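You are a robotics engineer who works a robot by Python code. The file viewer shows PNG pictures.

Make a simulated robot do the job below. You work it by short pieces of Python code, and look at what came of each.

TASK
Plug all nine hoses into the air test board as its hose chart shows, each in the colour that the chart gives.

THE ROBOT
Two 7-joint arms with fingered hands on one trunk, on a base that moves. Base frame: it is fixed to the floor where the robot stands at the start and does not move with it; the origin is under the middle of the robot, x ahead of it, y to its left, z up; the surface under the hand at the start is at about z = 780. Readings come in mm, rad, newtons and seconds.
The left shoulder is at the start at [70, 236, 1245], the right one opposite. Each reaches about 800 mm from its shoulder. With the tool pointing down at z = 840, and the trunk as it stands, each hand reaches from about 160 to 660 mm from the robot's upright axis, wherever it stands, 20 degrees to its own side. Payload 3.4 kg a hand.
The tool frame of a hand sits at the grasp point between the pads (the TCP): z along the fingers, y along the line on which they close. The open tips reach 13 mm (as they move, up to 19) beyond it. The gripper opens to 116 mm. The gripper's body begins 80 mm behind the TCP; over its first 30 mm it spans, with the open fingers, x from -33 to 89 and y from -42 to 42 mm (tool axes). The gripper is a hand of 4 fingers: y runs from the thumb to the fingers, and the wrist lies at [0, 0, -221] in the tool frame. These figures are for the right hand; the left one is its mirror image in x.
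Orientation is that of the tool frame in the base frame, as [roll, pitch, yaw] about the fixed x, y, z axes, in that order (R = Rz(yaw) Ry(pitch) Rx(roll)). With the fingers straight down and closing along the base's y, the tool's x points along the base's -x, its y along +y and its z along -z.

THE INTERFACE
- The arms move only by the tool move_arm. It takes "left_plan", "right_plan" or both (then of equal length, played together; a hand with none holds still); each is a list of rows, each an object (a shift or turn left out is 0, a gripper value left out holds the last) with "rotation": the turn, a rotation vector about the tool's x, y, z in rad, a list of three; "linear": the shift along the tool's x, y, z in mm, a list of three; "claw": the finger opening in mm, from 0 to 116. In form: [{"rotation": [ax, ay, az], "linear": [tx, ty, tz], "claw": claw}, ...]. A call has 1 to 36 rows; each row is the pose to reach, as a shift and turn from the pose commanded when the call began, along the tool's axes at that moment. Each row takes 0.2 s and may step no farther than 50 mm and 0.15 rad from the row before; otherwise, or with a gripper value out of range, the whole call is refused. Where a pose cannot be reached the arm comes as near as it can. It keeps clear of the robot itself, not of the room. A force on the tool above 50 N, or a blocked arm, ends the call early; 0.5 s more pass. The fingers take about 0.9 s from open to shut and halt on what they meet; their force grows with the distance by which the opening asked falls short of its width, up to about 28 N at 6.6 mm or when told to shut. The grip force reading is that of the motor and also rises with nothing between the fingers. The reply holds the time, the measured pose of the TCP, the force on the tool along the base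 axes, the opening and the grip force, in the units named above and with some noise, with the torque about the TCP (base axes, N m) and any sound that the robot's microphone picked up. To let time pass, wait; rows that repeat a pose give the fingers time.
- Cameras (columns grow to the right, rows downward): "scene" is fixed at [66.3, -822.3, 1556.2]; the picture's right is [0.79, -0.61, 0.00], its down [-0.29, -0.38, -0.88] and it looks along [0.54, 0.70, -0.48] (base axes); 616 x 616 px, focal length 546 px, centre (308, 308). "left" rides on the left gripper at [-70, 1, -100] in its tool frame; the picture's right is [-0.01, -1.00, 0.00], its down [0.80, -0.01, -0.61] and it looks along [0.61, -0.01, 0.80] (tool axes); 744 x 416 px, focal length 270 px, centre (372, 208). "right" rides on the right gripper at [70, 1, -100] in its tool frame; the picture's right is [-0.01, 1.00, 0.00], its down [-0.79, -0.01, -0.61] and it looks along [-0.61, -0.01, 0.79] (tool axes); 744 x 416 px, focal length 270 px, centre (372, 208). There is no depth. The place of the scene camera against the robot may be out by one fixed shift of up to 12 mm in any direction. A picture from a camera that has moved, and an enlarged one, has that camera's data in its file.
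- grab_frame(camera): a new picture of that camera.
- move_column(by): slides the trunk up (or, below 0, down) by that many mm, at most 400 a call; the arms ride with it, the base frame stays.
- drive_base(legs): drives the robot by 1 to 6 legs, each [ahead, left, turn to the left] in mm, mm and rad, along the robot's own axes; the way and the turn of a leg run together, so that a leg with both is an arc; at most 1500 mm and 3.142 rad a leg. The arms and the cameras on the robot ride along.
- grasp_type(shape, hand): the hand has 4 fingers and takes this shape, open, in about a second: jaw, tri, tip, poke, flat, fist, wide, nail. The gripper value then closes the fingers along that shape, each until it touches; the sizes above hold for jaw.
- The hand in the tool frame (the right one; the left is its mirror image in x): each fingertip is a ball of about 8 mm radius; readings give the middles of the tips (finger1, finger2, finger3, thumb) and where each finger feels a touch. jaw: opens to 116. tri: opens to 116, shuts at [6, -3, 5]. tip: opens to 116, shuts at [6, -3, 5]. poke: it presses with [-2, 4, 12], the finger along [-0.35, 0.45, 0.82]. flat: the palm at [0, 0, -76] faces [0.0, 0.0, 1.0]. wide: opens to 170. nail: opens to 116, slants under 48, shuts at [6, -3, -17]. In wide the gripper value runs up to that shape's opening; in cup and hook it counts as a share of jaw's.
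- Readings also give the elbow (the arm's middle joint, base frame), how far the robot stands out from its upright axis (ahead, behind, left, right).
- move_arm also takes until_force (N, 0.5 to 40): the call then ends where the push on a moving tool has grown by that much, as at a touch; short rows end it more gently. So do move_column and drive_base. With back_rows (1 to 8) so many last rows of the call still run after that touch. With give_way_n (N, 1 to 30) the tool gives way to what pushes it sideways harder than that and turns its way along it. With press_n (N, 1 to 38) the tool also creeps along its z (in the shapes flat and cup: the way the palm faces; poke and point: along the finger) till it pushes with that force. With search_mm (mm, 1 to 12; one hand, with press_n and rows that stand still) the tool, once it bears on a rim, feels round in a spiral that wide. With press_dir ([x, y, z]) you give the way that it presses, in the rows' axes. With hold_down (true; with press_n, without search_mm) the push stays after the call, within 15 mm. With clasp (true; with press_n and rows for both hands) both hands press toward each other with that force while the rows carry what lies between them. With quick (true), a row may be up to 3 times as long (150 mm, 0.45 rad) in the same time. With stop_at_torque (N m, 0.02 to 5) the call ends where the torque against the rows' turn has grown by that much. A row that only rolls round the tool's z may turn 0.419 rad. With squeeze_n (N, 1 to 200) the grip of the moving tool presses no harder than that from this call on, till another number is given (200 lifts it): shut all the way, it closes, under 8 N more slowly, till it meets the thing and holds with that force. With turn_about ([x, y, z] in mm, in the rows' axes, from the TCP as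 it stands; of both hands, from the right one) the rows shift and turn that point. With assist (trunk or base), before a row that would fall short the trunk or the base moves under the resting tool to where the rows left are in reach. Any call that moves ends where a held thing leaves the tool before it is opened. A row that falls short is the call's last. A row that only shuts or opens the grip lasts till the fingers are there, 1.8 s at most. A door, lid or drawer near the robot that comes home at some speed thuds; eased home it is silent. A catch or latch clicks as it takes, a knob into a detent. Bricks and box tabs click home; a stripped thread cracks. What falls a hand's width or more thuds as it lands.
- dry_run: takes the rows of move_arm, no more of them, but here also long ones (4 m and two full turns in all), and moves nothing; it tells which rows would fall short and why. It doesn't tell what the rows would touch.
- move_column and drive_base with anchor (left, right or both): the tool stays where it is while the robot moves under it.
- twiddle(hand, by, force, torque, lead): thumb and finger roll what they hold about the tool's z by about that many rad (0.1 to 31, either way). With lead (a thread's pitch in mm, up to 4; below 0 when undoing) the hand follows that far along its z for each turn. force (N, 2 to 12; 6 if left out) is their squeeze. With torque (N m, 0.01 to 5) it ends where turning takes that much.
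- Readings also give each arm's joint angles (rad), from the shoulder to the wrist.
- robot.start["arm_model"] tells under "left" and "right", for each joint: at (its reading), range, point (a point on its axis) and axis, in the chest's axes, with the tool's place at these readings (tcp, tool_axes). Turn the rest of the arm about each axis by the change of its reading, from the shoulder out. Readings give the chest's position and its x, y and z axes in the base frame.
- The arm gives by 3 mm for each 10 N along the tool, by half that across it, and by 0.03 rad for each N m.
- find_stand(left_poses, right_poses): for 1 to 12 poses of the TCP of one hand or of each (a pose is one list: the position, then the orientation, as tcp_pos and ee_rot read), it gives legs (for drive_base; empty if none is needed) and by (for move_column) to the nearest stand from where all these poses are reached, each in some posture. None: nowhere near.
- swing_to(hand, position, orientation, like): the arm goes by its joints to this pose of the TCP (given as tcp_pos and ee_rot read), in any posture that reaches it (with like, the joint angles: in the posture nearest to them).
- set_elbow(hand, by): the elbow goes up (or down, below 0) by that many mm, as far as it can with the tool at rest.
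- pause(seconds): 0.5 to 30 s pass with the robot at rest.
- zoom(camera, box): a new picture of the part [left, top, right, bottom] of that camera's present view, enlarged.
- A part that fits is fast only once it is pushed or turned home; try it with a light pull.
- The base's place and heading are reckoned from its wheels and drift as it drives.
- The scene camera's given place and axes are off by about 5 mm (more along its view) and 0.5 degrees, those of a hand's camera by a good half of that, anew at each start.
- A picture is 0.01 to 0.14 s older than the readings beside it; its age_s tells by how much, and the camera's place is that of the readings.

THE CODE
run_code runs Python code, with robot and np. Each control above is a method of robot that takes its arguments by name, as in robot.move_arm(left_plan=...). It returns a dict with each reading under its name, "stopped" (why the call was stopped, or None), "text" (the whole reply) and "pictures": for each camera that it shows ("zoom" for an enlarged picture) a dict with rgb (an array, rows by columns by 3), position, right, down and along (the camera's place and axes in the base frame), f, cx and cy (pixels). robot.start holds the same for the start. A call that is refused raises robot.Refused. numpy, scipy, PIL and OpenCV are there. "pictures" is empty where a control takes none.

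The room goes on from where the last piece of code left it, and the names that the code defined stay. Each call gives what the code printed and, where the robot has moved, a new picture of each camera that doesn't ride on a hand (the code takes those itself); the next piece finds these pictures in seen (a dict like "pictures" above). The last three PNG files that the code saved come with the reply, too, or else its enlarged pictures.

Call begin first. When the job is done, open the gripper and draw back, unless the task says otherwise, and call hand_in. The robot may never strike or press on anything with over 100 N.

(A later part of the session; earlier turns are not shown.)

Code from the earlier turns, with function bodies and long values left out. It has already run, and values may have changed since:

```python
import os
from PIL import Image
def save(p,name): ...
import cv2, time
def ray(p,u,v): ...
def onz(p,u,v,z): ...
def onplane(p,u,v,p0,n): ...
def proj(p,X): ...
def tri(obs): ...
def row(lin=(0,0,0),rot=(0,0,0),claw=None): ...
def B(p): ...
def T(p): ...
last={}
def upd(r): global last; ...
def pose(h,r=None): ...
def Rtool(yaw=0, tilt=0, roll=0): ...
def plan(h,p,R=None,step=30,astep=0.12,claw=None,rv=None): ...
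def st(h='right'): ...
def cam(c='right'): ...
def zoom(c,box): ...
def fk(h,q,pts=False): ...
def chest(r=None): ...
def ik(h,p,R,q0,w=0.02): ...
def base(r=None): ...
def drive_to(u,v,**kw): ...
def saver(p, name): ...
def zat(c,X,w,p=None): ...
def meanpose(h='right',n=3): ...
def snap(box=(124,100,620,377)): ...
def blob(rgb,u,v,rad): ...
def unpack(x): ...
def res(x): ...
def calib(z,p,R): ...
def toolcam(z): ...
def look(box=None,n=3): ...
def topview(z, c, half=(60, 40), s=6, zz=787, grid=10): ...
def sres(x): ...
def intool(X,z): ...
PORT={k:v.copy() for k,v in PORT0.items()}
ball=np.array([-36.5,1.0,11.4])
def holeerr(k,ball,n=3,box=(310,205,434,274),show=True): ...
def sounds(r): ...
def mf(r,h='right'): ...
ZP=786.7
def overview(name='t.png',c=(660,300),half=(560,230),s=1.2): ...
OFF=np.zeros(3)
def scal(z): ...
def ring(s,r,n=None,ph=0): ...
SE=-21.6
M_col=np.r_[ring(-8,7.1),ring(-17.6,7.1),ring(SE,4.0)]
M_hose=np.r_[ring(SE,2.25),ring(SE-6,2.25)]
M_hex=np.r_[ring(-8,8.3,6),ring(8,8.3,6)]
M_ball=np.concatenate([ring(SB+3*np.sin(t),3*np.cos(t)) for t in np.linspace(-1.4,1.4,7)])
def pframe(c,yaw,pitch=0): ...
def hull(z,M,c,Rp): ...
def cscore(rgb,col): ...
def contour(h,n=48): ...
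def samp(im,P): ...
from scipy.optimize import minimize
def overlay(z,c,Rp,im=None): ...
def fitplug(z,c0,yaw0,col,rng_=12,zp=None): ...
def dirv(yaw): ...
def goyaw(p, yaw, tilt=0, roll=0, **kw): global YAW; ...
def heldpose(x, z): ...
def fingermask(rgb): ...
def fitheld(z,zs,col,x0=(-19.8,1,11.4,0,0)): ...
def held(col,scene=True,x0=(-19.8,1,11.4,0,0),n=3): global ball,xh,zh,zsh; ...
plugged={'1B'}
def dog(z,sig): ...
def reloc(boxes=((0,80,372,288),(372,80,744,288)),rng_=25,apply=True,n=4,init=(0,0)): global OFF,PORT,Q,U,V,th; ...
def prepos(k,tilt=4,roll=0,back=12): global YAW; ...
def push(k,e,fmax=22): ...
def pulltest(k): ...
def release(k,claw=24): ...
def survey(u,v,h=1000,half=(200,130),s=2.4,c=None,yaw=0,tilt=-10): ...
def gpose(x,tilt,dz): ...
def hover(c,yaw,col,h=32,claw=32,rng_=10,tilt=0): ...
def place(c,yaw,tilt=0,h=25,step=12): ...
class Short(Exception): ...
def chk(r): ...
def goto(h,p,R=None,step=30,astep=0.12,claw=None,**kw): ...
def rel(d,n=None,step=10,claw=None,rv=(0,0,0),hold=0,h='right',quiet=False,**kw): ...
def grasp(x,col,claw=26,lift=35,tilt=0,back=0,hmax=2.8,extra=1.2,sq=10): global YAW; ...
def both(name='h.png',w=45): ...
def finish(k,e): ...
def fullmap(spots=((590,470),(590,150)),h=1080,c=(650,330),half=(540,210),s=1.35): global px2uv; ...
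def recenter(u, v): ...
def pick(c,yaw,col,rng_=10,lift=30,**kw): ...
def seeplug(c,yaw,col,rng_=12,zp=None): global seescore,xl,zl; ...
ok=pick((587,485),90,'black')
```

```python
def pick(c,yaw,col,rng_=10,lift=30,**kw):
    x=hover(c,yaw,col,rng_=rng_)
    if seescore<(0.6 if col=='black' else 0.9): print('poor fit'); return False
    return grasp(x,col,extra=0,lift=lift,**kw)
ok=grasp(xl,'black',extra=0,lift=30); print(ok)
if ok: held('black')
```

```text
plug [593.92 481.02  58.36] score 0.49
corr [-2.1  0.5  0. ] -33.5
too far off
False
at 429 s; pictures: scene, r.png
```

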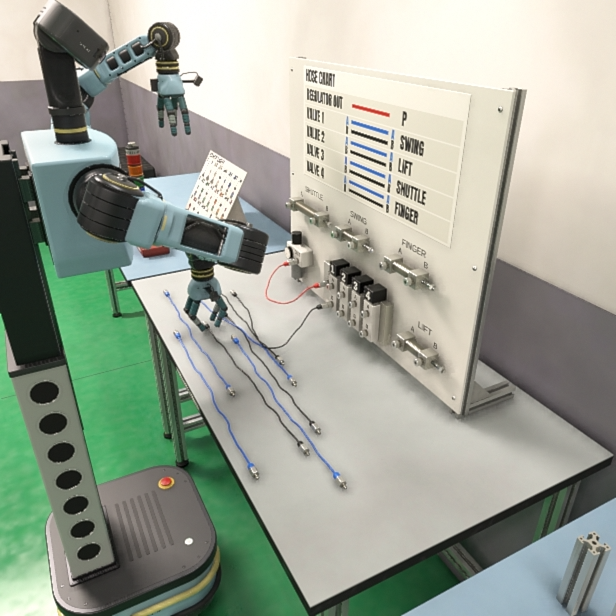

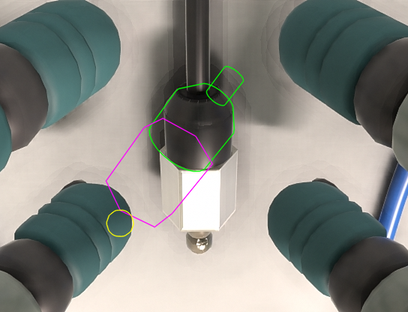

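```python
M_top=np.array([[s_,y_,7.15] for s_ in (-7.7,7.7) for y_ in (-4.1,4.1)])
def cscore(rgb,col):
    f=cv2.GaussianBlur(np.asarray(rgb).astype(np.float32),(0,0),1.0); r,g,b=f[...,0],f[...,1],f[...,2]; s=f.sum(2)+1
    if col=='red': return np.clip(((r-g)/s-0.10)/0.12,0,1)
    if col=='blue': return np.clip(((b-r)/s-0.06)/0.12,0,1)*np.clip(((b-g)/s-0.03)/0.05,0,1)
    return np.clip(np.log(170/(f.mean(2)+5))/np.log(170/45),0,1.2)*np.clip((0.07-(g-r)/s)/0.04,0,1)*np.clip((0.15-(b-r)/s)/0.05,0,1)
def fitplug(z,c0,yaw0,col,rng_=12,zp=None):
    zp=ZP+OFF[2] if zp is None else zp
    sc=cscore(z['rgb'],col); g=np.asarray(z['rgb']).astype(np.float32).mean(2)
    ppm=z['f']/np.dot(B([c0[0],c0[1],zp])-z['position'],z['along'])
    def grads(sig):
        gs=cv2.GaussianBlur(g,(0,0),sig*ppm); return cv2.Sobel(gs,cv2.CV_32F,1,0)/8*ppm,cv2.Sobel(gs,cv2.CV_32F,0,1)/8*ppm
    L1=(cv2.GaussianBlur(sc,(0,0),0.8*ppm),1.5,*grads(0.6),25); L2=(cv2.GaussianBlur(sc,(0,0),0.25*ppm),0.6,*grads(0.2),40)
    def score(x,L):
        scs,w,gx,gy,k=L; c,Rp=pframe([x[0],x[1],zp],x[2])
        def ce(M,n):
            P,N=contour(hull(z,M,c,Rp),n); return np.mean(np.tanh((samp(scs,P-N*w*ppm)-samp(scs,P+N*w*ppm))/0.3))
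        def ge(M,n,ab):
            P,N=contour(hull(z,M,c,Rp),n); d=samp(gx,P)*N[:,0]+samp(gy,P)*N[:,1]; return np.mean(np.tanh((np.abs(d) if ab else d)/k))
        return 0.8*ce(M_col,48)+0.15*ce(M_hose,20)+0.4*ge(M_hex,40,1)+0.3*ge(M_top,32,1)+0.4*ge(M_ball,20,0)
    dys=(-5,0,5) if rng_<=5 else (-20,-10,0,10,20)
    def full(y): return np.r_[y[:2]+8*dirv(y[2])[:2],y[2]]
    cc=np.array(c0[:2])-8*dirv(yaw0)[:2]
    G=sorted([(-score(full(np.r_[cc+[a,b],yaw0+dy]),L1),a,b,dy) for a in np.arange(-rng_,rng_+.1,2) for b in np.arange(-rng_,rng_+.1,2) for dy in dys])
    best=None
    for _,a,b,dy in G[:6]:
        y=np.r_[cc+[a,b],yaw0+dy]
        for L,sz in ((L1,1.),(L2,.5)):
            o=minimize(lambda y:-score(full(y),L),y,method='Nelder-Mead',options=dict(initial_simplex=y+np.r_[np.zeros((1,3)),np.diag([1,1,4])*sz],xatol=.04,fatol=2e-3)); y=o.x
        if best is None or o.fun<best.fun: best=o
    x=full(best.x); return x,-best.fun,overlay(z,*pframe([x[0],x[1],zp],x[2]))
t0=time.time(); print(fitplug(zl,(585,482),92,'black',10)[:2],time.time()-t0)
def pick(c,yaw,col,rng_=10,lift=30,**kw):
    x=hover(c,yaw,col,rng_=rng_)
    if seescore<1.0: print('poor fit'); return False
    return grasp(x,col,extra=0,lift=lift,**kw)
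ok=grasp(np.array([584.6,482,91.9]),'black',extra=0,lift=30); print(ok)
if ok: held('black')
```

```text
(array([585.05, 483.27,  90.65]), np.float64(1.1955793946028725)) 2.936800003051758
plug [584.8  484.61  90.47] score 1.23
corr [-0.29  1.57  0.  ] -1.2
touch dz 0.4 None
[[-19.3, 12.7, 3.9], [-18.7, -11.0, 4.0]] [None, [-18.1, 8.0, 6.9], [-18.7, -6.3, 7.5], [20.3, -7.7, 15.9]] [ 0.91 -0.14  4.7 ] 5.0
[[-18.0, 7.3, 2.8], [-19.2, -4.5, 1.6]] None [ 0.04 -0.14 -0.03] 9.3
False
at 440 s; pictures: scene, r.png
```

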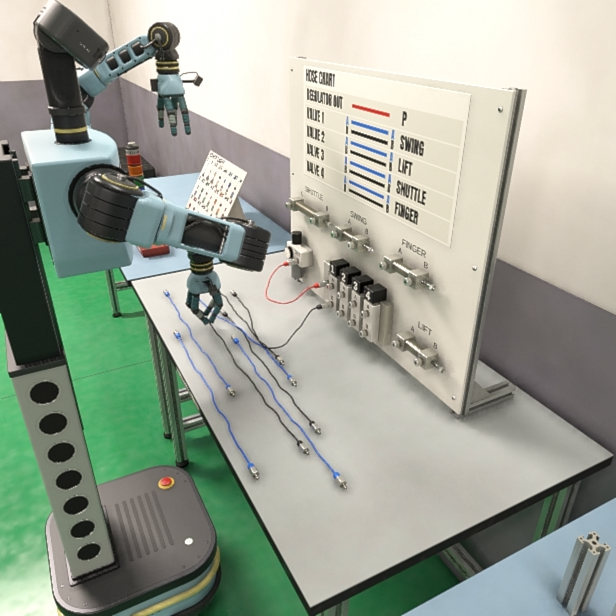

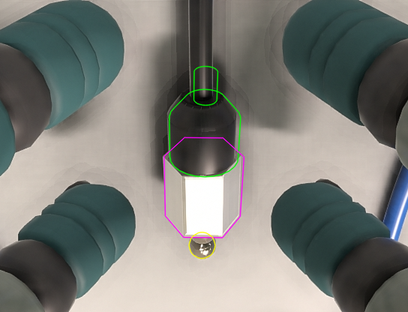

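```python
both('h.png',60)
```

```text
at 440 s; pictures: scene, h.png
```

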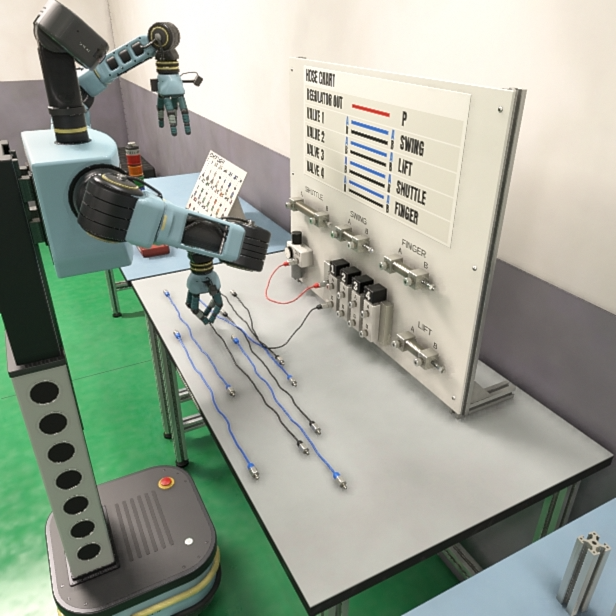

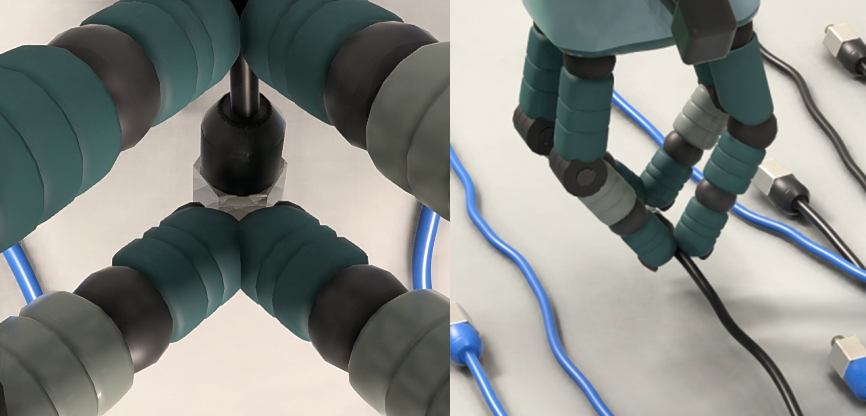

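```python
def show(r,tag=''): print(tag,round(pose('right')[0][2],1),r['right_fingertips'][1:3],r.get('right_touch'),'Fz',mf(r)[2].round(1),'gf',r['right_gripper_force'])
r=rel([0,0,-17],step=4,until_force=2.5,quiet=True); show(r)
for i in range(10):
    r=rel([0,0,-1.5],n=1,hold=2); show(r)
    if mf(r)[2]>7: break
for i in range(5):
    r=rel([0,0,1.5],n=1,hold=2); show(r,'up')
r=rel([0,0,22],step=4,hold=2); show(r,'lift')
both('h.png',50)
```

```text
806.2 [[-18.0, 7.3, 2.8], [-19.2, -4.5, 1.6]] None Fz -0.4 gf 10.0
 805.7 [[-18.0, 7.3, 2.8], [-19.2, -4.5, 1.6]] None Fz 0.2 gf 10.0
 803.9 [[-18.0, 7.3, 2.8], [-19.2, -4.5, 1.6]] None Fz 2.0 gf 4.0
 802.6 [[-18.0, 7.3, 2.8], [-19.2, -4.5, 1.6]] None Fz 3.7 gf 7.4
 802.1 [[-18.0, 7.3, 2.8], [-19.2, -4.5, 1.6]] None Fz 5.6 gf 5.3
 802.1 [[-18.0, 7.3, 2.8], [-19.2, -4.5, 1.6]] [None, [-18.2, 4.1, 4.9], [-18.2, -1.0, 6.5], None] Fz 9.0 gf 5.4
up 802.4 [[-18.0, 7.3, 2.8], [-19.2, -4.5, 1.6]] None Fz 6.0 gf 9.5
up 803.6 [[-19.1, 7.0, 3.1], [-19.2, -4.5, 1.6]] None Fz 3.0 gf 9.7
up 804.0 [[-19.0, 8.6, 2.6], [-18.9, -4.2, 2.5]] None Fz 1.4 gf 4.4
up 805.7 [[-19.0, 8.6, 2.6], [-18.9, -4.2, 2.5]] None Fz 0.4 gf 4.5
up 807.0 [[-19.0, 8.6, 2.6], [-18.9, -4.2, 2.5]] None Fz -0.1 gf 7.0
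lift 829.6 [[-19.2, 7.4, 2.7], [-19.1, -4.1, 2.7]] None Fz -0.1 gf 10.1
at 455 s; pictures: scene, h.png
```

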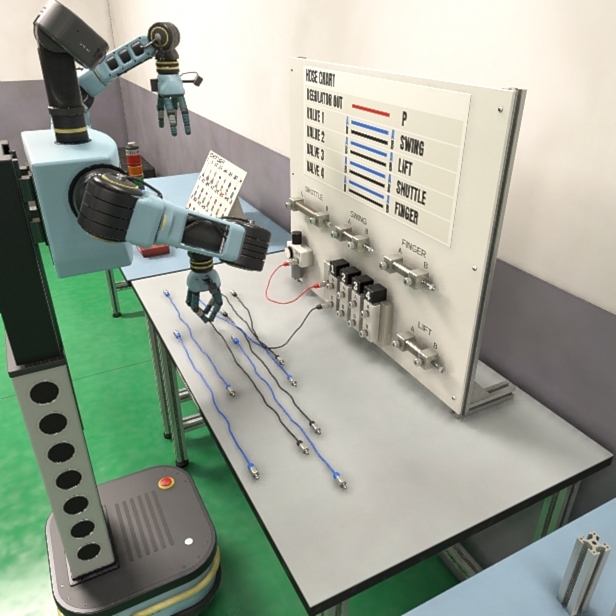

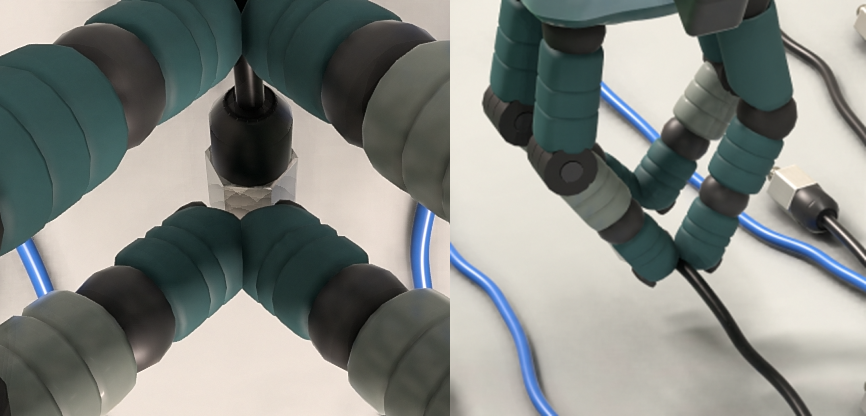

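```python
def setdown():
    r=rel([0,0,-(pose('right')[0][2]-809)],step=6); r=rel([0,0,-16],step=1.5,until_force=2.5,quiet=True)
    rel([0,0,0],n=1,claw=28,hold=3); rel([0,0,18],step=6)
setdown()
x=seeplug(xl,xl[2],'black',8)
ok=grasp(x,'black',extra=0,lift=0)
d=dirv(xl[2]); sd=np.array([-d[1],d[0],0])
for i in range(2):
    r=rel(sd*2,n=1,hold=1); r=rel(-sd*4,n=2,hold=1); r=rel(sd*2,n=1,hold=2); show(r,'wiggle')
```

```text
plug [583.92 481.83  93.15] score 1.14
plug [582.99 481.63  92.15] score 1.15
corr [-0.98  0.42  0.  ] -1.2
touch dz 0.7 None
[[-19.9, 9.2, 2.6], [-19.9, -9.4, 3.0]] [None, [-18.8, 6.2, 4.5], [-19.2, -6.1, 3.7], [18.5, -5.9, 15.2]] [0.63 0.22 3.85] 4.5
wiggle 795.0 [[-19.9, 9.2, 2.6], [-19.9, -9.4, 3.0]] [None, [-17.4, 5.9, 3.9], [-18.6, -5.8, 4.6], [19.3, -6.0, 14.1]] Fz 4.4 gf 5.0
wiggle 794.5 [[-19.9, 9.2, 2.6], [-19.9, -9.4, 3.0]] [None, [-18.1, 6.2, 4.3], [-18.5, -6.5, 3.5], [20.3, -6.2, 14.0]] Fz 4.2 gf 5.0
at 476 s; pictures: scene, r.png
```

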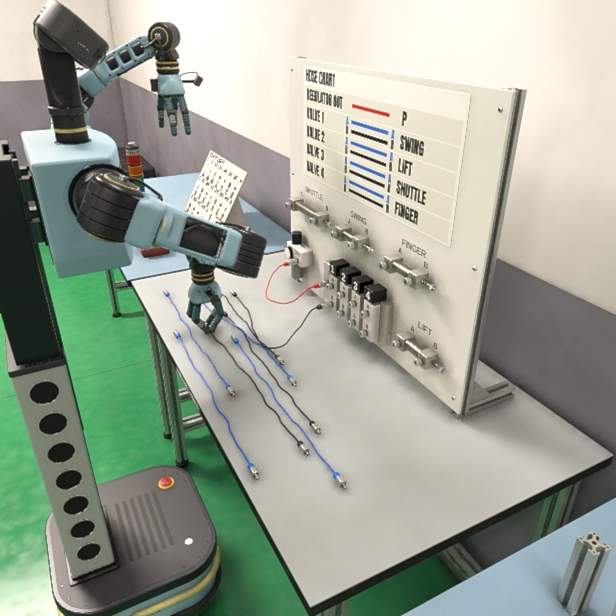

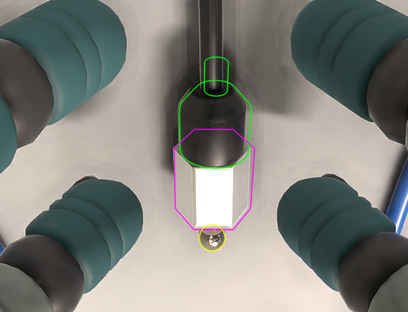

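```python
def hg(r): ft=r['right_fingertips']; return (ft[1][1]-ft[2][1])/2
def slowlift(lift=30):
    r=rel([0,0,7.5],step=0.75,hold=2); r=rel([0,0,lift-7.5],step=4,hold=2); show(r,'lifted')
    t=r.get('right_touch'); return bool(t and t[1] and t[2])
def grasp2(x,col,lift=30,**kw):
    if not grasp(x,col,extra=0,lift=0,**kw): return False
    d=dirv(xl[2]); sd=np.array([-d[1],d[0],0]); r=last
    for i in range(4):
        if hg(r)<10.3: break
        r=rel(sd*2.5,n=1,hold=1); r=rel(-sd*5,n=2,hold=1); r=rel(sd*2.5,n=1,hold=2); show(r,'wiggle')
    return slowlift(lift)
def pick(c,yaw,col,rng_=10,lift=30,**kw):
    x=hover(c,yaw,col,rng_=rng_)
    if seescore<1.0: print('poor fit'); return False
    return grasp2(x,col,lift,**kw)
ok=slowlift(); print(ok)
if ok: held('black')
```

```text
lifted 824.1 [[-18.7, 6.4, 2.6], [-19.1, -6.3, 2.8]] [None, [-15.9, 6.2, 8.2], [-21.2, -6.0, 8.2], None] Fz -0.9 gf 10.5
True
held [-20.27   0.76  11.07  -4.17   0.07] ball [-36.93  -0.45  11.05] score 0.85
at 482 s; pictures: scene, h.png
```

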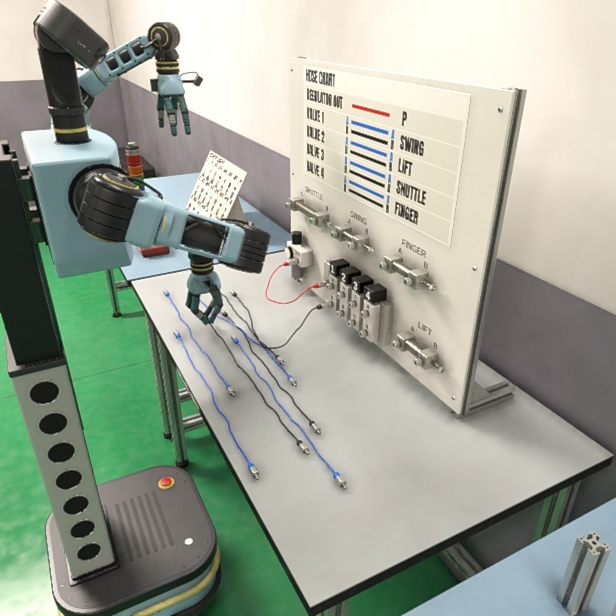

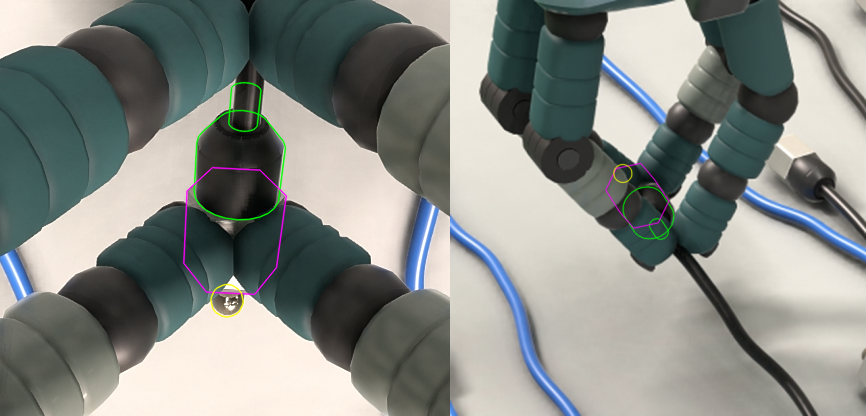

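```python
def col_to(zc,**kw):
    by=zc-last['chest position'][2]
    if abs(by)>3: upd(robot.move_column(by=float(by),**kw))
def tch(): t=last.get('right_touch'); return bool(t and t[1] and t[2])
goyaw([590,400,880],90,step=15); goyaw([595,250,1000],90,step=15)
col_to(1420,anchor='right'); print(last['stopped']); 
goyaw([600,100,1170],85,step=15); goyaw([605,0,1310],80,step=12); goyaw([610,-10,1372],80,step=10); st(); print(tch())
goyaw([795,-90,1372],70,step=10); upd(robot.pause(seconds=3)); st(); print(tch())
```

```text
None
right UVz [ 609.25  -11.17 1371.7 ] rpy [ 0.15  0.17 79.7 ] F [ 0.45  1.08 -1.  ] gap 0.0 gf 10.3 q [ 0.69  1.64 -0.15  2.07  1.89 -2.01 -2.41] elb [ 362.31 -128.59 1457.5 ]
True
right UVz [ 794.7   -87.83 1371.4 ] rpy [ 0.26  0.17 69.96] F [ 0.55  0.38 -1.  ] gap 0.0 gf 9.6 q [-0.68  2.32  0.53  1.05  2.2  -1.61 -2.86] elb [ 492.41  -46.   1568.3 ]
True
at 510 s; pictures: scene
```

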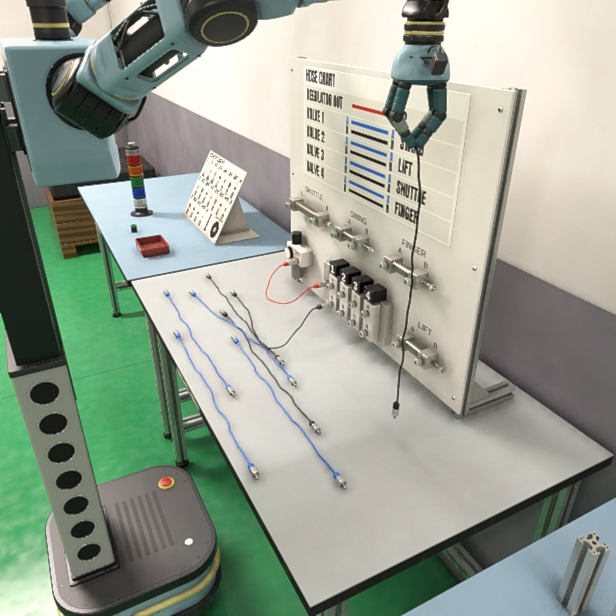

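```python
try:
    goyaw([795,-88,1326],68,step=8); st()
    goyaw([795,-40,1275],60,step=8); st()
    goyaw([790,90,1110],45,step=14); st()
    goyaw([785,200,980],15,step=14); st()
except Short as ex: print(ex)
print(tch())
```

```text
right UVz [ 795.89  -89.07 1326.9 ] rpy [ 0.03 -0.17 68.12] F [-0.96 -1.05 -1.1 ] gap 0.0 gf 10.2 q [-0.71  2.26  0.52  1.15  2.16 -1.51 -2.79] elb [ 490.67  -56.45 1552.5 ]
right UVz [ 796.43  -41.41 1271.9 ] rpy [-0.21  0.17 59.93] F [ 0.16  0.33 -0.5 ] gap 0.0 gf 9.6 q [-0.74  2.27  0.47  1.36  2.16 -1.33 -2.48] elb [ 491.83  -53.25 1550.3 ]
right UVz [ 789.92   92.82 1112.4 ] rpy [-0.21 -0.11 44.8 ] F [-0.07  0.49 -0.4 ] gap 0.0 gf 9.8 q [-1.08  2.5   0.51  1.56  2.08 -0.89 -1.83] elb [ 559.11   -8.15 1512.1 ]
right hand would fall short: row 3, 4, 5, 6, 7, 8, 9, 10, 11, 12, 13 (row 3: joint 1, 2 at its end (1 is at the shoulder); short by 5.0 mm and 0.017 rad; another posture of the arm reaches the last pose; with assist the robot looks for a place from which the rows are in reach)
right fingertips at the last pose, as now bent (base frame): [[784.0, 94.0, 975.0], [822.0, 96.0, 979.0], [824.0, 83.0, 979.0], [787.0, 79.0, 975.0]]
True
at 521 s; pictures: scene
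```

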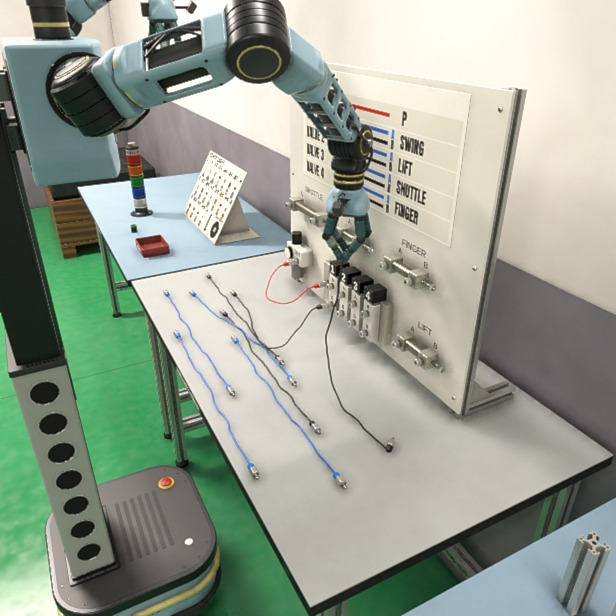

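```python
col_to(1160,anchor='right'); st(); print(last['stopped'],last['chest position'])
goyaw([700,-40,1112],50,step=14); st()
goyaw([620,-40,1112],50,step=14); st()
r=upd(robot.set_elbow(hand='right',by=-60)); st(); print(r['text'][-200:]); print(tch())
```

```text
right UVz [ 789.5    92.26 1112.8 ] rpy [-0.15 -0.11 44.8 ] F [ 0.21  0.64 -0.6 ] gap 0.0 gf 10.0 q [-0.61  2.49  0.65  1.42  2.3  -1.51 -1.95] elb [ 499.9    -5.22 1330.5 ]
None [333.1, 338.9, 1159.2]
right UVz [ 700.9   -39.55 1110.7 ] rpy [ 0.15  0.06 50.48] F [ 0.   -0.71 -0.8 ] gap 0.0 gf 10.0 q [-0.26  1.99  0.5   1.66  2.   -1.73 -2.17] elb [ 404.96  -98.43 1272.5 ]
right UVz [ 619.42  -41.23 1110.7 ] rpy [ 0.02 -0.06 49.96] F [ 0.35 -0.35 -0.5 ] gap 0.0 gf 9.9 q [ 0.59  1.67 -0.08  1.96  1.87 -2.   -2.02] elb [ 358.08 -126.57 1198.9 ]
right UVz [ 619.33  -41.34 1110.8 ] rpy [ 0.02 -0.06 49.96] F [-0.41  0.75 -0.6 ] gap 0.0 gf 10.3 q [ 0.59  1.67 -0.08  1.96  1.87 -2.01 -2.02] elb [ 358.08 -126.57 1198.9 ]
, heading: [324.9, 336.7, -0.144]
stands out: [442.0, 263.0, 562.0, 572.0]
chest position: [331.4, 337.4, 1161.0]
chest axes: [[0.99, -0.1408, -0.0016], [0.1408, 0.99, 0.0002], [0.0015, -0.0004, 1.0]]
True
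at 532 s; pictures: scene
```

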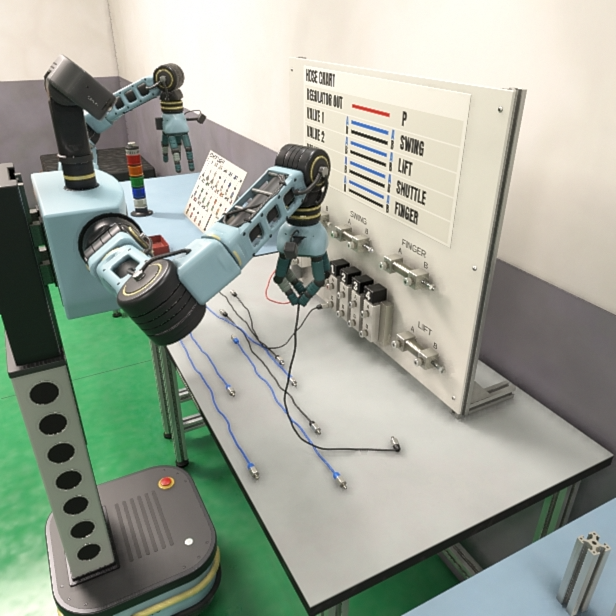

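```python
for i in range(3):
    upd(robot.move_column(by=45,anchor='right')); r=upd(robot.set_elbow(hand='right',by=-40)); st()
print(tch())
```

```text
right UVz [ 619.08  -41.68 1112.1 ] rpy [ 0.02 -0.06 49.9 ] F [0.91 0.03 0.5 ] gap 0.0 gf 10.6 q [ 1.09  1.7  -0.69  2.04  1.81 -1.9  -2.04] elb [ 342.73 -131.5  1231.4 ]
right UVz [ 619.02  -40.58 1111.6 ] rpy [-0.09 -0.06 49.96] F [0.35 0.35 1.6 ] gap 0.0 gf 10.0 q [ 1.69  1.71 -1.38  2.09  1.71 -1.84 -2.04] elb [ 336.93 -129.1  1250.7 ]
right UVz [ 618.44  -41.47 1111.6 ] rpy [ 0.02 -0.06 49.96] F [ 0.06  0.31 -0.1 ] gap 0.0 gf 9.8 q [ 2.42  1.78 -2.17  2.13  1.56 -1.86 -2.05] elb [ 337.63 -126.27 1247.  ]
True
at 541 s; pictures: scene
```

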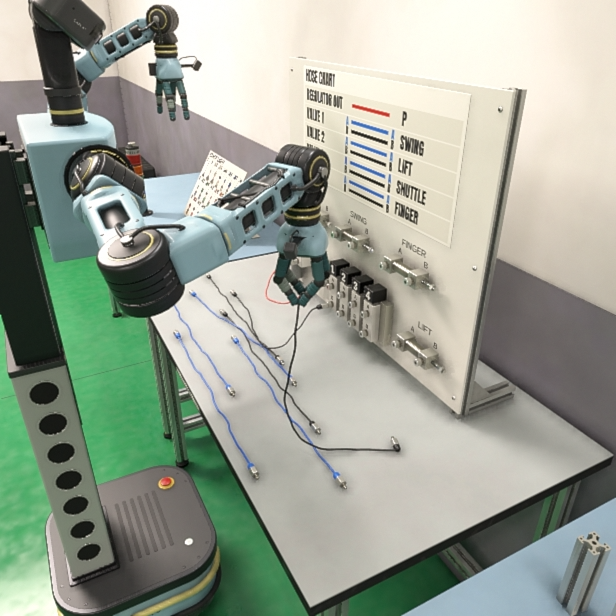

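```python
r=upd(robot.set_elbow(hand='right',by=40)); st()
goyaw([700,20,1112],45,step=10); st()
if last['right_joint angles'][1]<1.5 and last['right_joint angles'][0]>0.5:
    goyaw([790,90,1100],40,step=12); st()
    goyaw([790,200,980],15,step=14); col_to(1240,anchor='right'); st()
print(tch())
```

```text
right UVz [ 618.57  -40.94 1112.6 ] rpy [ 0.02 -0.06 49.96] F [ 0.16 -0.38 -1.1 ] gap 0.0 gf 9.9 q [ 1.89  1.75 -1.72  2.13  1.61 -1.74 -2.05] elb [ 331.35 -126.87 1281.8 ]
right UVz [ 701.23   20.2  1111.2 ] rpy [ 0.03  0.11 44.75] F [ 0.78 -0.49  0.3 ] gap 0.0 gf 9.9 q [ 1.81  1.38 -1.71  1.94  1.65 -1.64 -1.79] elb [ 427.67 -115.89 1307.4 ]
right UVz [ 790.67   89.7  1099.9 ] rpy [ 0.21 -0.23 40.16] F [ 0.27  0.24 -0.8 ] gap 0.0 gf 9.6 q [ 1.78  0.98 -1.75  1.61  1.69 -1.55 -1.65] elb [ 520.53  -63.89 1323.4 ]
right UVz [788.37 200.19 982.3 ] rpy [-0.32 -0.11 14.84] F [-0.2   0.68  0.8 ] gap 0.0 gf 9.7 q [ 1.65  0.72 -1.8   1.61  1.61 -1.39 -0.94] elb [ 571.15  -13.9  1253.7 ]
True
at 552 s; pictures: scene
```

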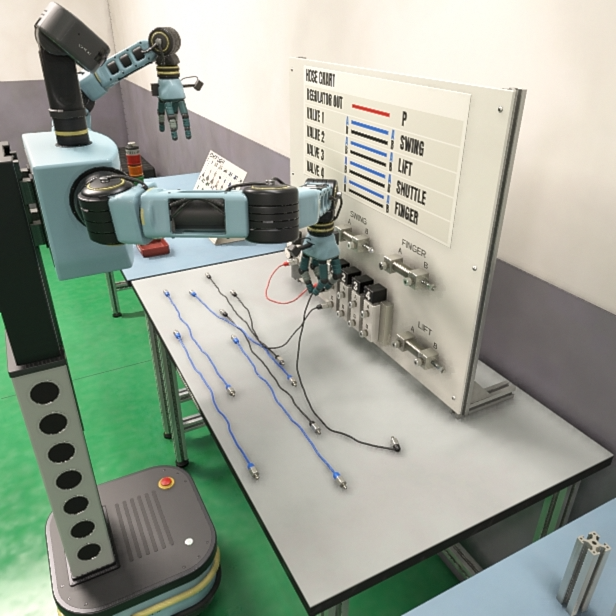

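```python
def approach(k,col,tilt=4,roll=0):
    goyaw(PORT[k]+[-72,0,12],0,step=12,astep=0.1)
    if not tch(): print('NO TOUCH',last.get('right_touch'))
    held(col)
    e=prepos(k,tilt,roll)
    a=np.array(Image.open('h.png')); b=np.array(Image.open('r.png')); os.remove('h.png')
    Image.fromarray(np.concatenate([a,b],1)).resize((1300,312),Image.LANCZOS).save('r.png')
    return e
e=approach('2B','black')
```

```text
held [-19.02   0.52  10.39  -4.24  -2.21] ball [-35.67  -0.71  11.03] score 0.9
hole seen-model [ 0.   -1.83  0.07] r mm 3.22 hole-ball [12.04 -1.37 -0.43]
at 561 s; pictures: scene, r.png
```

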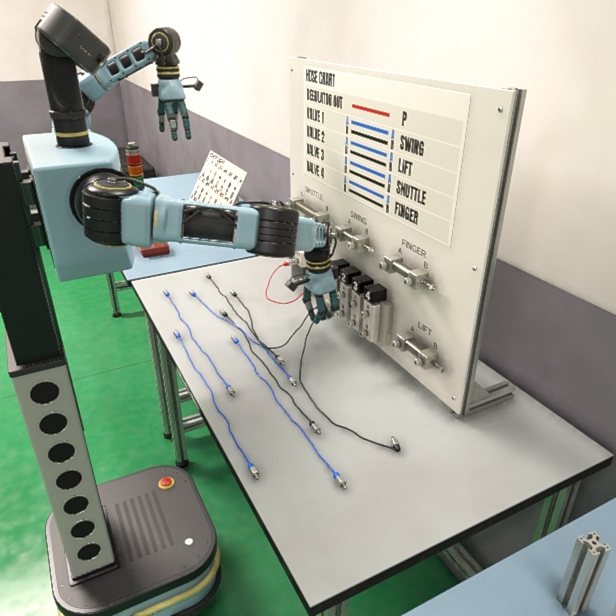

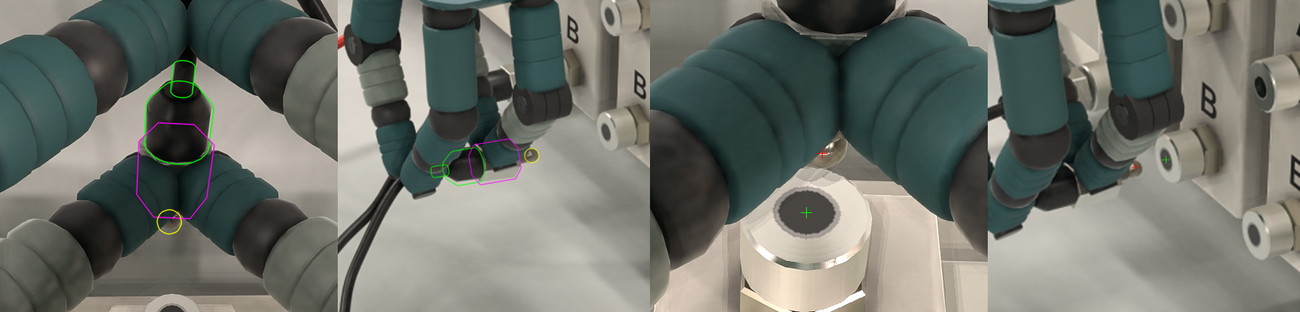

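```python
def push(k,e,fmax=22):
    r=rel([e[0]-6,e[1],e[2]],step=2,hold=2,until_force=4)
    if r['stopped']: return False
    d=-6; log=[]; res=False
    for i in range(26):
        r=rel([1.5,0,0],n=1,hold=3); d+=1.5; p,R=pose('right'); F=mf(r); b=T(p+R@ball)-PORT[k]
        log.append(f'{b[0]:.1f}:{F[0]:.1f},{F[1]:.1f},{F[2]:.1f}')
        if r.get('heard'): res='snap' in str(r['heard']); break
        if r['stopped'] or F[0]<-fmax or (d<=0 and F[0]<-3.8) or np.abs(T(r['right_ft_torque'])).max()>0.45 or np.abs(F[1:]).max()>7: print('halt',b,T(r['right_ft_torque'])); break
        if d>1 and np.abs(F[1:]).max()>2.2: rel([0,np.clip(F[1]*0.2,-.7,.7),np.clip(F[2]*0.25,-.7,.7)],n=1)
    print(' | '.join(log)); return res
def release(k,claw=24):
    r=rel([0,0,0],n=1,claw=claw,hold=3); plugged.add(k); p,R=pose('right'); up=-T(R[:,2])
    r=rel(np.array([-12,0,0])+up*14,step=4,until_force=4)
    if not r['stopped']: r=rel(np.array([-40,0,0])+up*35,step=12,until_force=5)
    a=zoom('right',(248,130,496,269))['rgb'][:,150:600]; zs=scal(zat('scene',B(PORT[k]-[30,0,0]),70))
    Image.fromarray(np.concatenate([a,cv2.resize(zs['rgb'],(416,416),interpolation=cv2.INTER_AREA)],1)).resize((650,312),Image.LANCZOS).save('p.png')
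if finish('2B',np.array([12,-1.6,-0.4])):
    z=survey(760,0,1000,c=(720,30),half=(290,130),s=1.7,tilt=-10); st()
```

```text
HEARD snap
-4.3:0.2,0.0,-0.1 | -2.1:0.1,-0.1,-0.0 | -1.2:-0.5,0.1,0.8 | -0.2:-1.9,-0.5,1.4 | 1.4:-3.3,-0.3,1.3 | 1.7:-4.1,-0.3,1.3 | 3.9:-5.3,-0.1,1.0 | 3.4:-6.9,-0.7,1.2 | 4.1:-9.1,-0.3,2.1 | 5.8:-11.0,-1.0,1.2 | 7.2:-13.0,-0.3,2.4 | 9.8:-10.4,-0.2,2.0
snapped True
pull b [ 8.1 -1.1  1.1] F [ 5.  -0.2 -0.7]
holds True
right UVz [ 761.85    0.4  1001.3 ] rpy [ 0.21 10.26  0.27] F [ 0.3  -0.66  0.4 ] gap 115.3 gf 0.0 q [ 1.64  1.07 -1.77  1.44  1.69 -1.61 -1.22] elb [ 504.59  -80.92 1259.8 ]
at 591 s; pictures: scene, p.png, t.png
```

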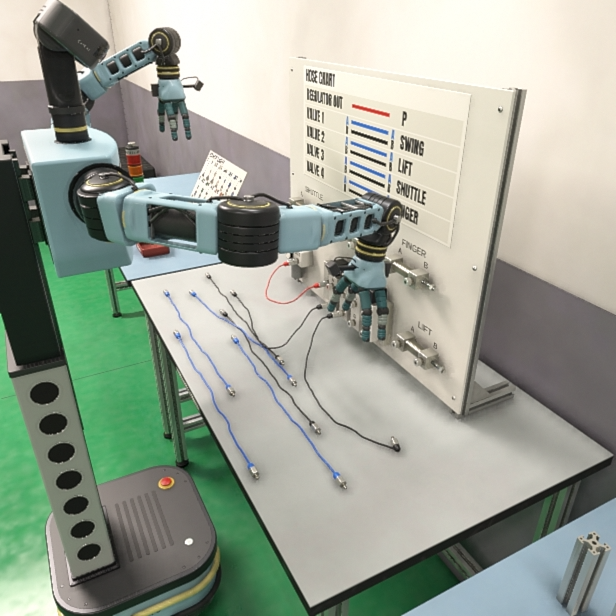

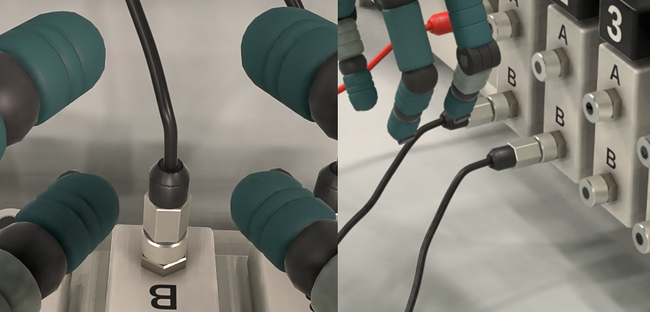

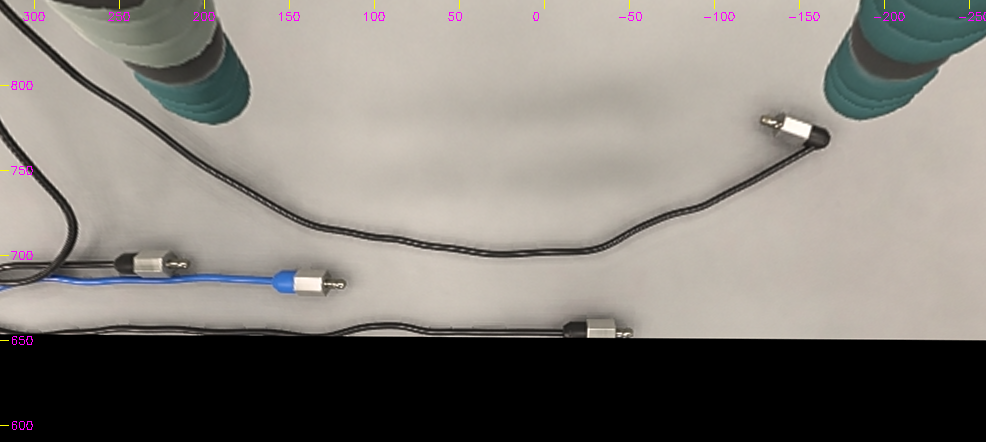

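```python
goyaw([750,-140,900],0,0,claw=60)
x=seeplug((774,-147),74,'black',8)
im,_=topview(zl,(765,-145),(60,45),5,ZP,10); Image.fromarray(im).save('t.png')
r=upd(robot.grasp_type(shape='poke',hand='right')); print(r['right_fingertips'])
r=rel([0,0,0],n=1,claw=0,hold=3); print(r['right_fingertips']); both('h.png',70); st()
```

```text
plug [ 773.22 -146.45   70.49] score 1.26
[[18.5, 11.7, -18.5], [-18.9, 11.1, -17.6], [-18.6, -11.9, -18.3], [1.4, 2.6, 5.6]]
[[18.7, 13.2, -20.9], [-18.7, 13.0, -20.8], [-19.7, -13.2, -20.8], [1.2, 1.4, 5.6]]
right UVz [ 748.06 -140.17  899.9 ] rpy [-0.32 -0.29  0.04] F [ 0.2  -0.68  0.2 ] gap 0.0 gf 0.0 q [ 1.4   1.24 -1.77  1.23  1.64 -1.21 -1.59] elb [ 458.83 -104.25 1224.3 ]
at 597 s; pictures: scene, r.png, t.png, h.png
```

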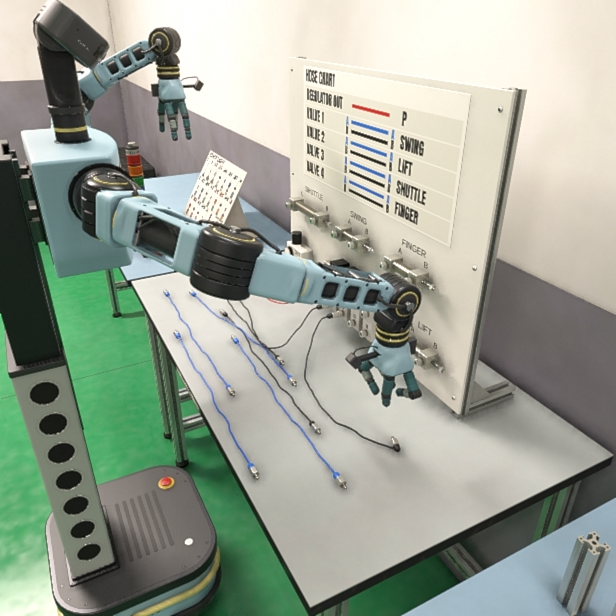

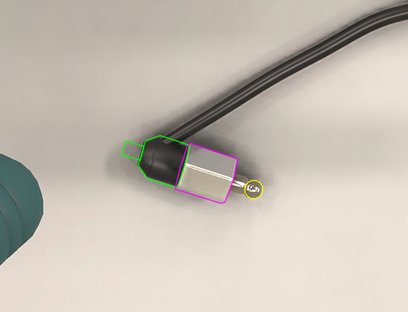

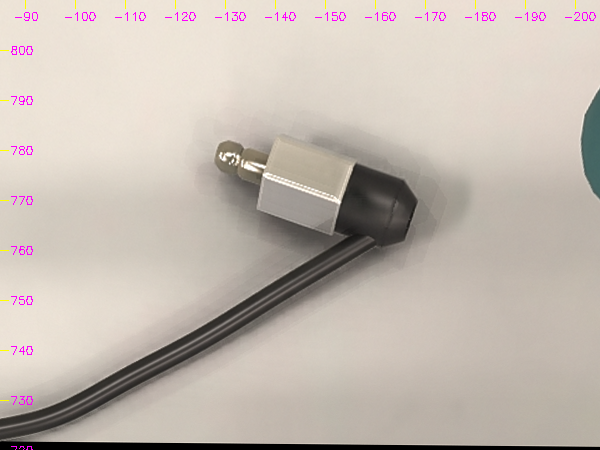

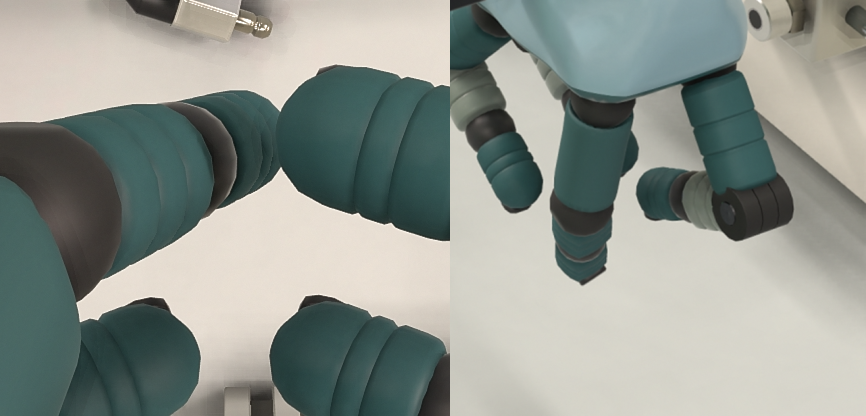

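```python
def path(pts,step=4,**kw):
    # TCP through the points (table axes), orientation kept
    p0,R0=pose('right'); a=T(p0); rows=[]
    for b in pts:
        b=np.asarray(b,float); n=int(max(1,np.ceil(np.linalg.norm(b-a)/step)))
        rows+=[row(R0.T@(B(a+(b-a)*(i+1)/n)-p0)) for i in range(n)]; a=b
    assert len(rows)<=36,len(rows)
    r=upd(robot.move_arm(right_plan=rows,**kw)); chk(r)
    if r['stopped']: print('STOP',r['stopped'])
    return r
TH=np.array([1.2,1.4,0])
def fp(c,rad,a,z=796): return np.r_[np.array(c[:2])+rad*dirv(a)[:2],z+OFF[2]]-T(pose('right')[1]@TH)
piv=x[:2]+SE*dirv(x[2])[:2]
goyaw(fp(piv,41,95,830),0,step=15); path([fp(piv,41,95)],step=3,until_force=3)
path([fp(piv,38,85),fp(piv,36,70),fp(piv,30,55),fp(piv,28,40),fp(piv,28,25)],step=3,until_force=5)
rel([0,0,60],step=10); rel([-25,0,40],step=15)
upd(robot.grasp_type(shape='jaw',hand='right'))
z=look((248,40,496,179),n=2); im,_=topview(z,(765,-155),(60,45),5,ZP,10); Image.fromarray(im).save('t.png')
```

```text
Traceback (most recent call last):
  File "code68", line 16, in <module>
    path([fp(piv,38,85),fp(piv,36,70),fp(piv,30,55),fp(piv,28,40),fp(piv,28,25)],step=3,until_force=5)
    ~~~~^^^^^^^^^^^^^^^^^^^^^^^^^^^^^^^^^^^^^^^^^^^^^^^^^^^^^^^^^^^^^^^^^^^^^^^^^^^^^^^^^^^^^^^^^^^^^^
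  File "code68", line 9, in path
    r=upd(robot.move_arm(right_plan=rows,**kw)); chk(r)
                                                 ~~~^^^
  File "code43", line 5, in chk
    raise Short([l for l in r['text'].split('\n') if 'short by' in l])
Short: ['right hand out of reach, approached as far as the arm can: row 16 (row 16: the arm is stretched; short by 4.0 mm and 0.0 rad)']
at 605 s; pictures: scene
```

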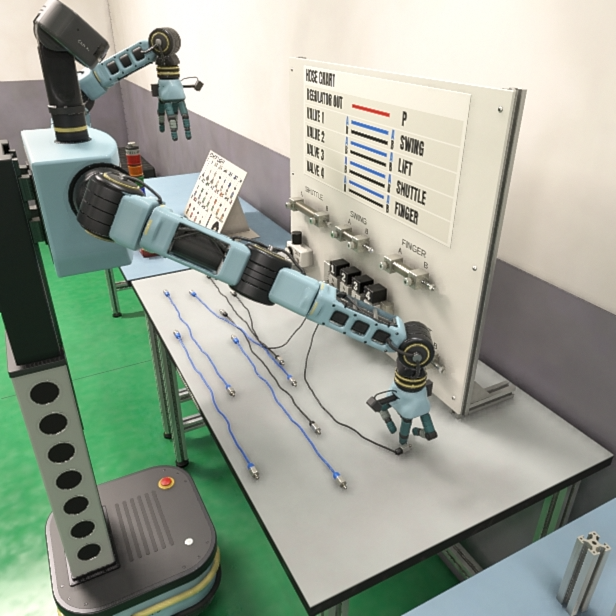

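```python
st(); rel([-4,3,15],step=5); rel([-25,0,85],step=15)
col_to(1110,anchor='right'); st()
upd(robot.grasp_type(shape='jaw',hand='right'))
def tv(c,half=(60,45),s=4,name='t.png'):
    p,R=pose('right'); u,v=proj(calib(dict(f=270.2,cx=372,cy=208),p,R),B([c[0],c[1],ZP])); u=np.clip(u,150,594); v=np.clip(v,84,332)
    z=look((u-150,v-84,u+150,v+84),n=2); im,_=topview(z,c,half,s,ZP,10); Image.fromarray(im).save(name); return z
z=tv((770,-155))
```

```text
right UVz [ 788.99 -150.88  796.7 ] rpy [ 0.15  0.23 -0.07] F [ 1.4  -0.61  3.7 ] gap 0.0 gf 0.0 q [ 1.09  0.6  -1.7   0.12  1.94 -1.14 -2.11] elb [ 559.82   14.38 1138.  ]
right UVz [ 758.27 -145.18  896.  ] rpy [ 0.03  0.11 -0.07] F [ 0.37  0.96 -0.7 ] gap 0.0 gf 0.0 q [ 1.71  1.28 -1.72  1.25  1.61 -1.57 -1.6 ] elb [ 450.56 -106.45 1120.7 ]
at 613 s; pictures: scene, t.png
```

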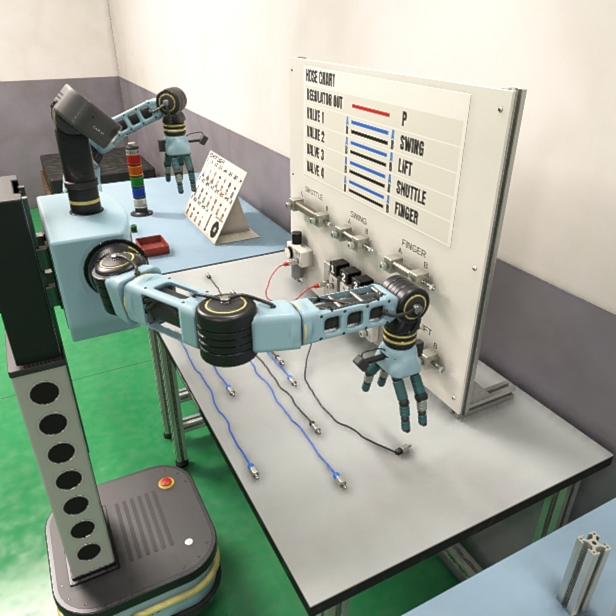

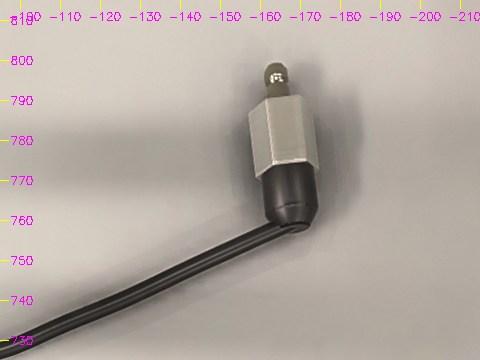

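```python
upd(robot.grasp_type(shape='poke',hand='right')); rel([0,0,0],n=1,claw=0,hold=2)
piv=np.array([759,-168.])
goyaw(fp(piv,30,48,830),0,step=15); path([fp(piv,30,48)],step=3,until_force=3)
path([fp(piv,28,a) for a in (30,15,0,-15,-30,-46)],step=3,until_force=5)
rel([3,2,15],step=5); rel([-15,0,85],step=15)
upd(robot.grasp_type(shape='jaw',hand='right'))
z=tv((760,-170))
```

```text
at 628 s; pictures: scene, t.png
```

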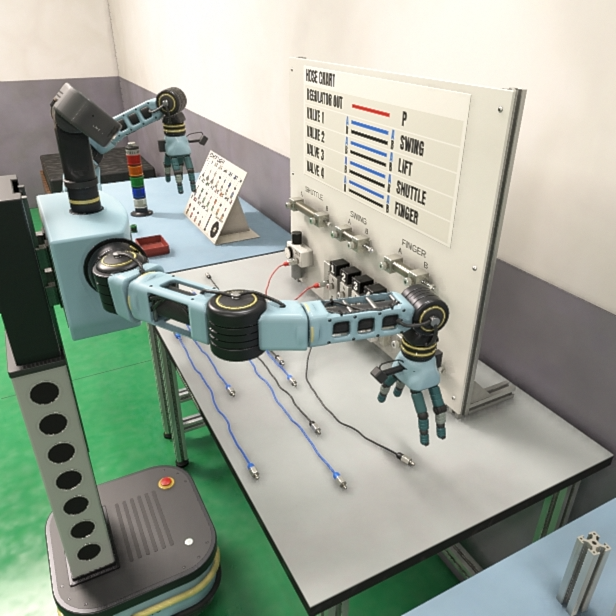

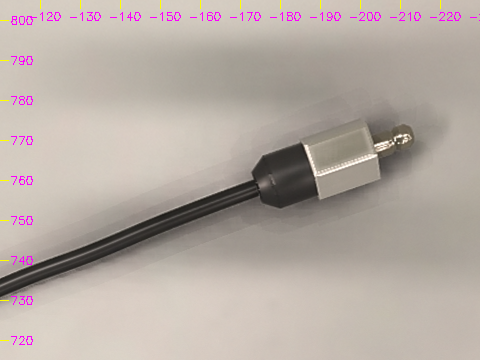

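```python
ok=pick((765,-195),-71,'black'); print(ok)
if ok:
    os.rename('r.png','g.png')
    goyaw([765,-120,880],-40,step=12,astep=0.1)
    e=approach('LB','black'); st()
```

```text
plug [ 763.79 -195.25  -70.8 ] score 1.45
plug [ 765.63 -195.48  -70.74] score 1.56
corr [ 0.57 -1.79  0.  ] -0.1
touch dz -0.4 None
[[-19.2, 12.8, 4.8], [-19.0, -12.0, 4.9]] [[22.4, 9.4, 15.3], [-19.4, 7.8, 7.4], [-19.6, -6.4, 8.2], [23.2, -8.6, 15.2]] [0.   0.05 2.97] 5.7
wiggle 795.4 [[-18.6, 13.2, 3.7], [-19.0, -12.0, 4.9]] [[23.1, 9.7, 15.4], [-19.0, 8.5, 6.5], [-19.4, -7.9, 8.5], [21.0, -8.9, 14.3]] Fz 3.9 gf 4.8
wiggle 795.0 [[-18.6, 13.2, 3.7], [-19.0, -12.0, 4.9]] [None, [-18.7, 6.5, 6.4], [-19.6, -6.4, 8.5], [21.0, -9.2, 15.5]] Fz 3.9 gf 5.7
wiggle 795.5 [[-18.6, 13.2, 3.7], [-19.0, -12.0, 4.9]] [None, [-18.8, 8.6, 7.6], [-19.1, -7.0, 7.5], None] Fz 4.4 gf 4.9
wiggle 796.5 [[-18.6, 13.2, 3.7], [-19.0, -12.0, 4.9]] [None, [-18.2, 8.6, 7.2], [-19.2, -6.8, 6.4], None] Fz 3.4 gf 5.1
lifted 824.6 [[-19.0, 6.1, 2.0], [-18.8, -5.6, 1.9]] None Fz 0.2 gf 7.4
False
at 655 s; pictures: scene, r.png
```

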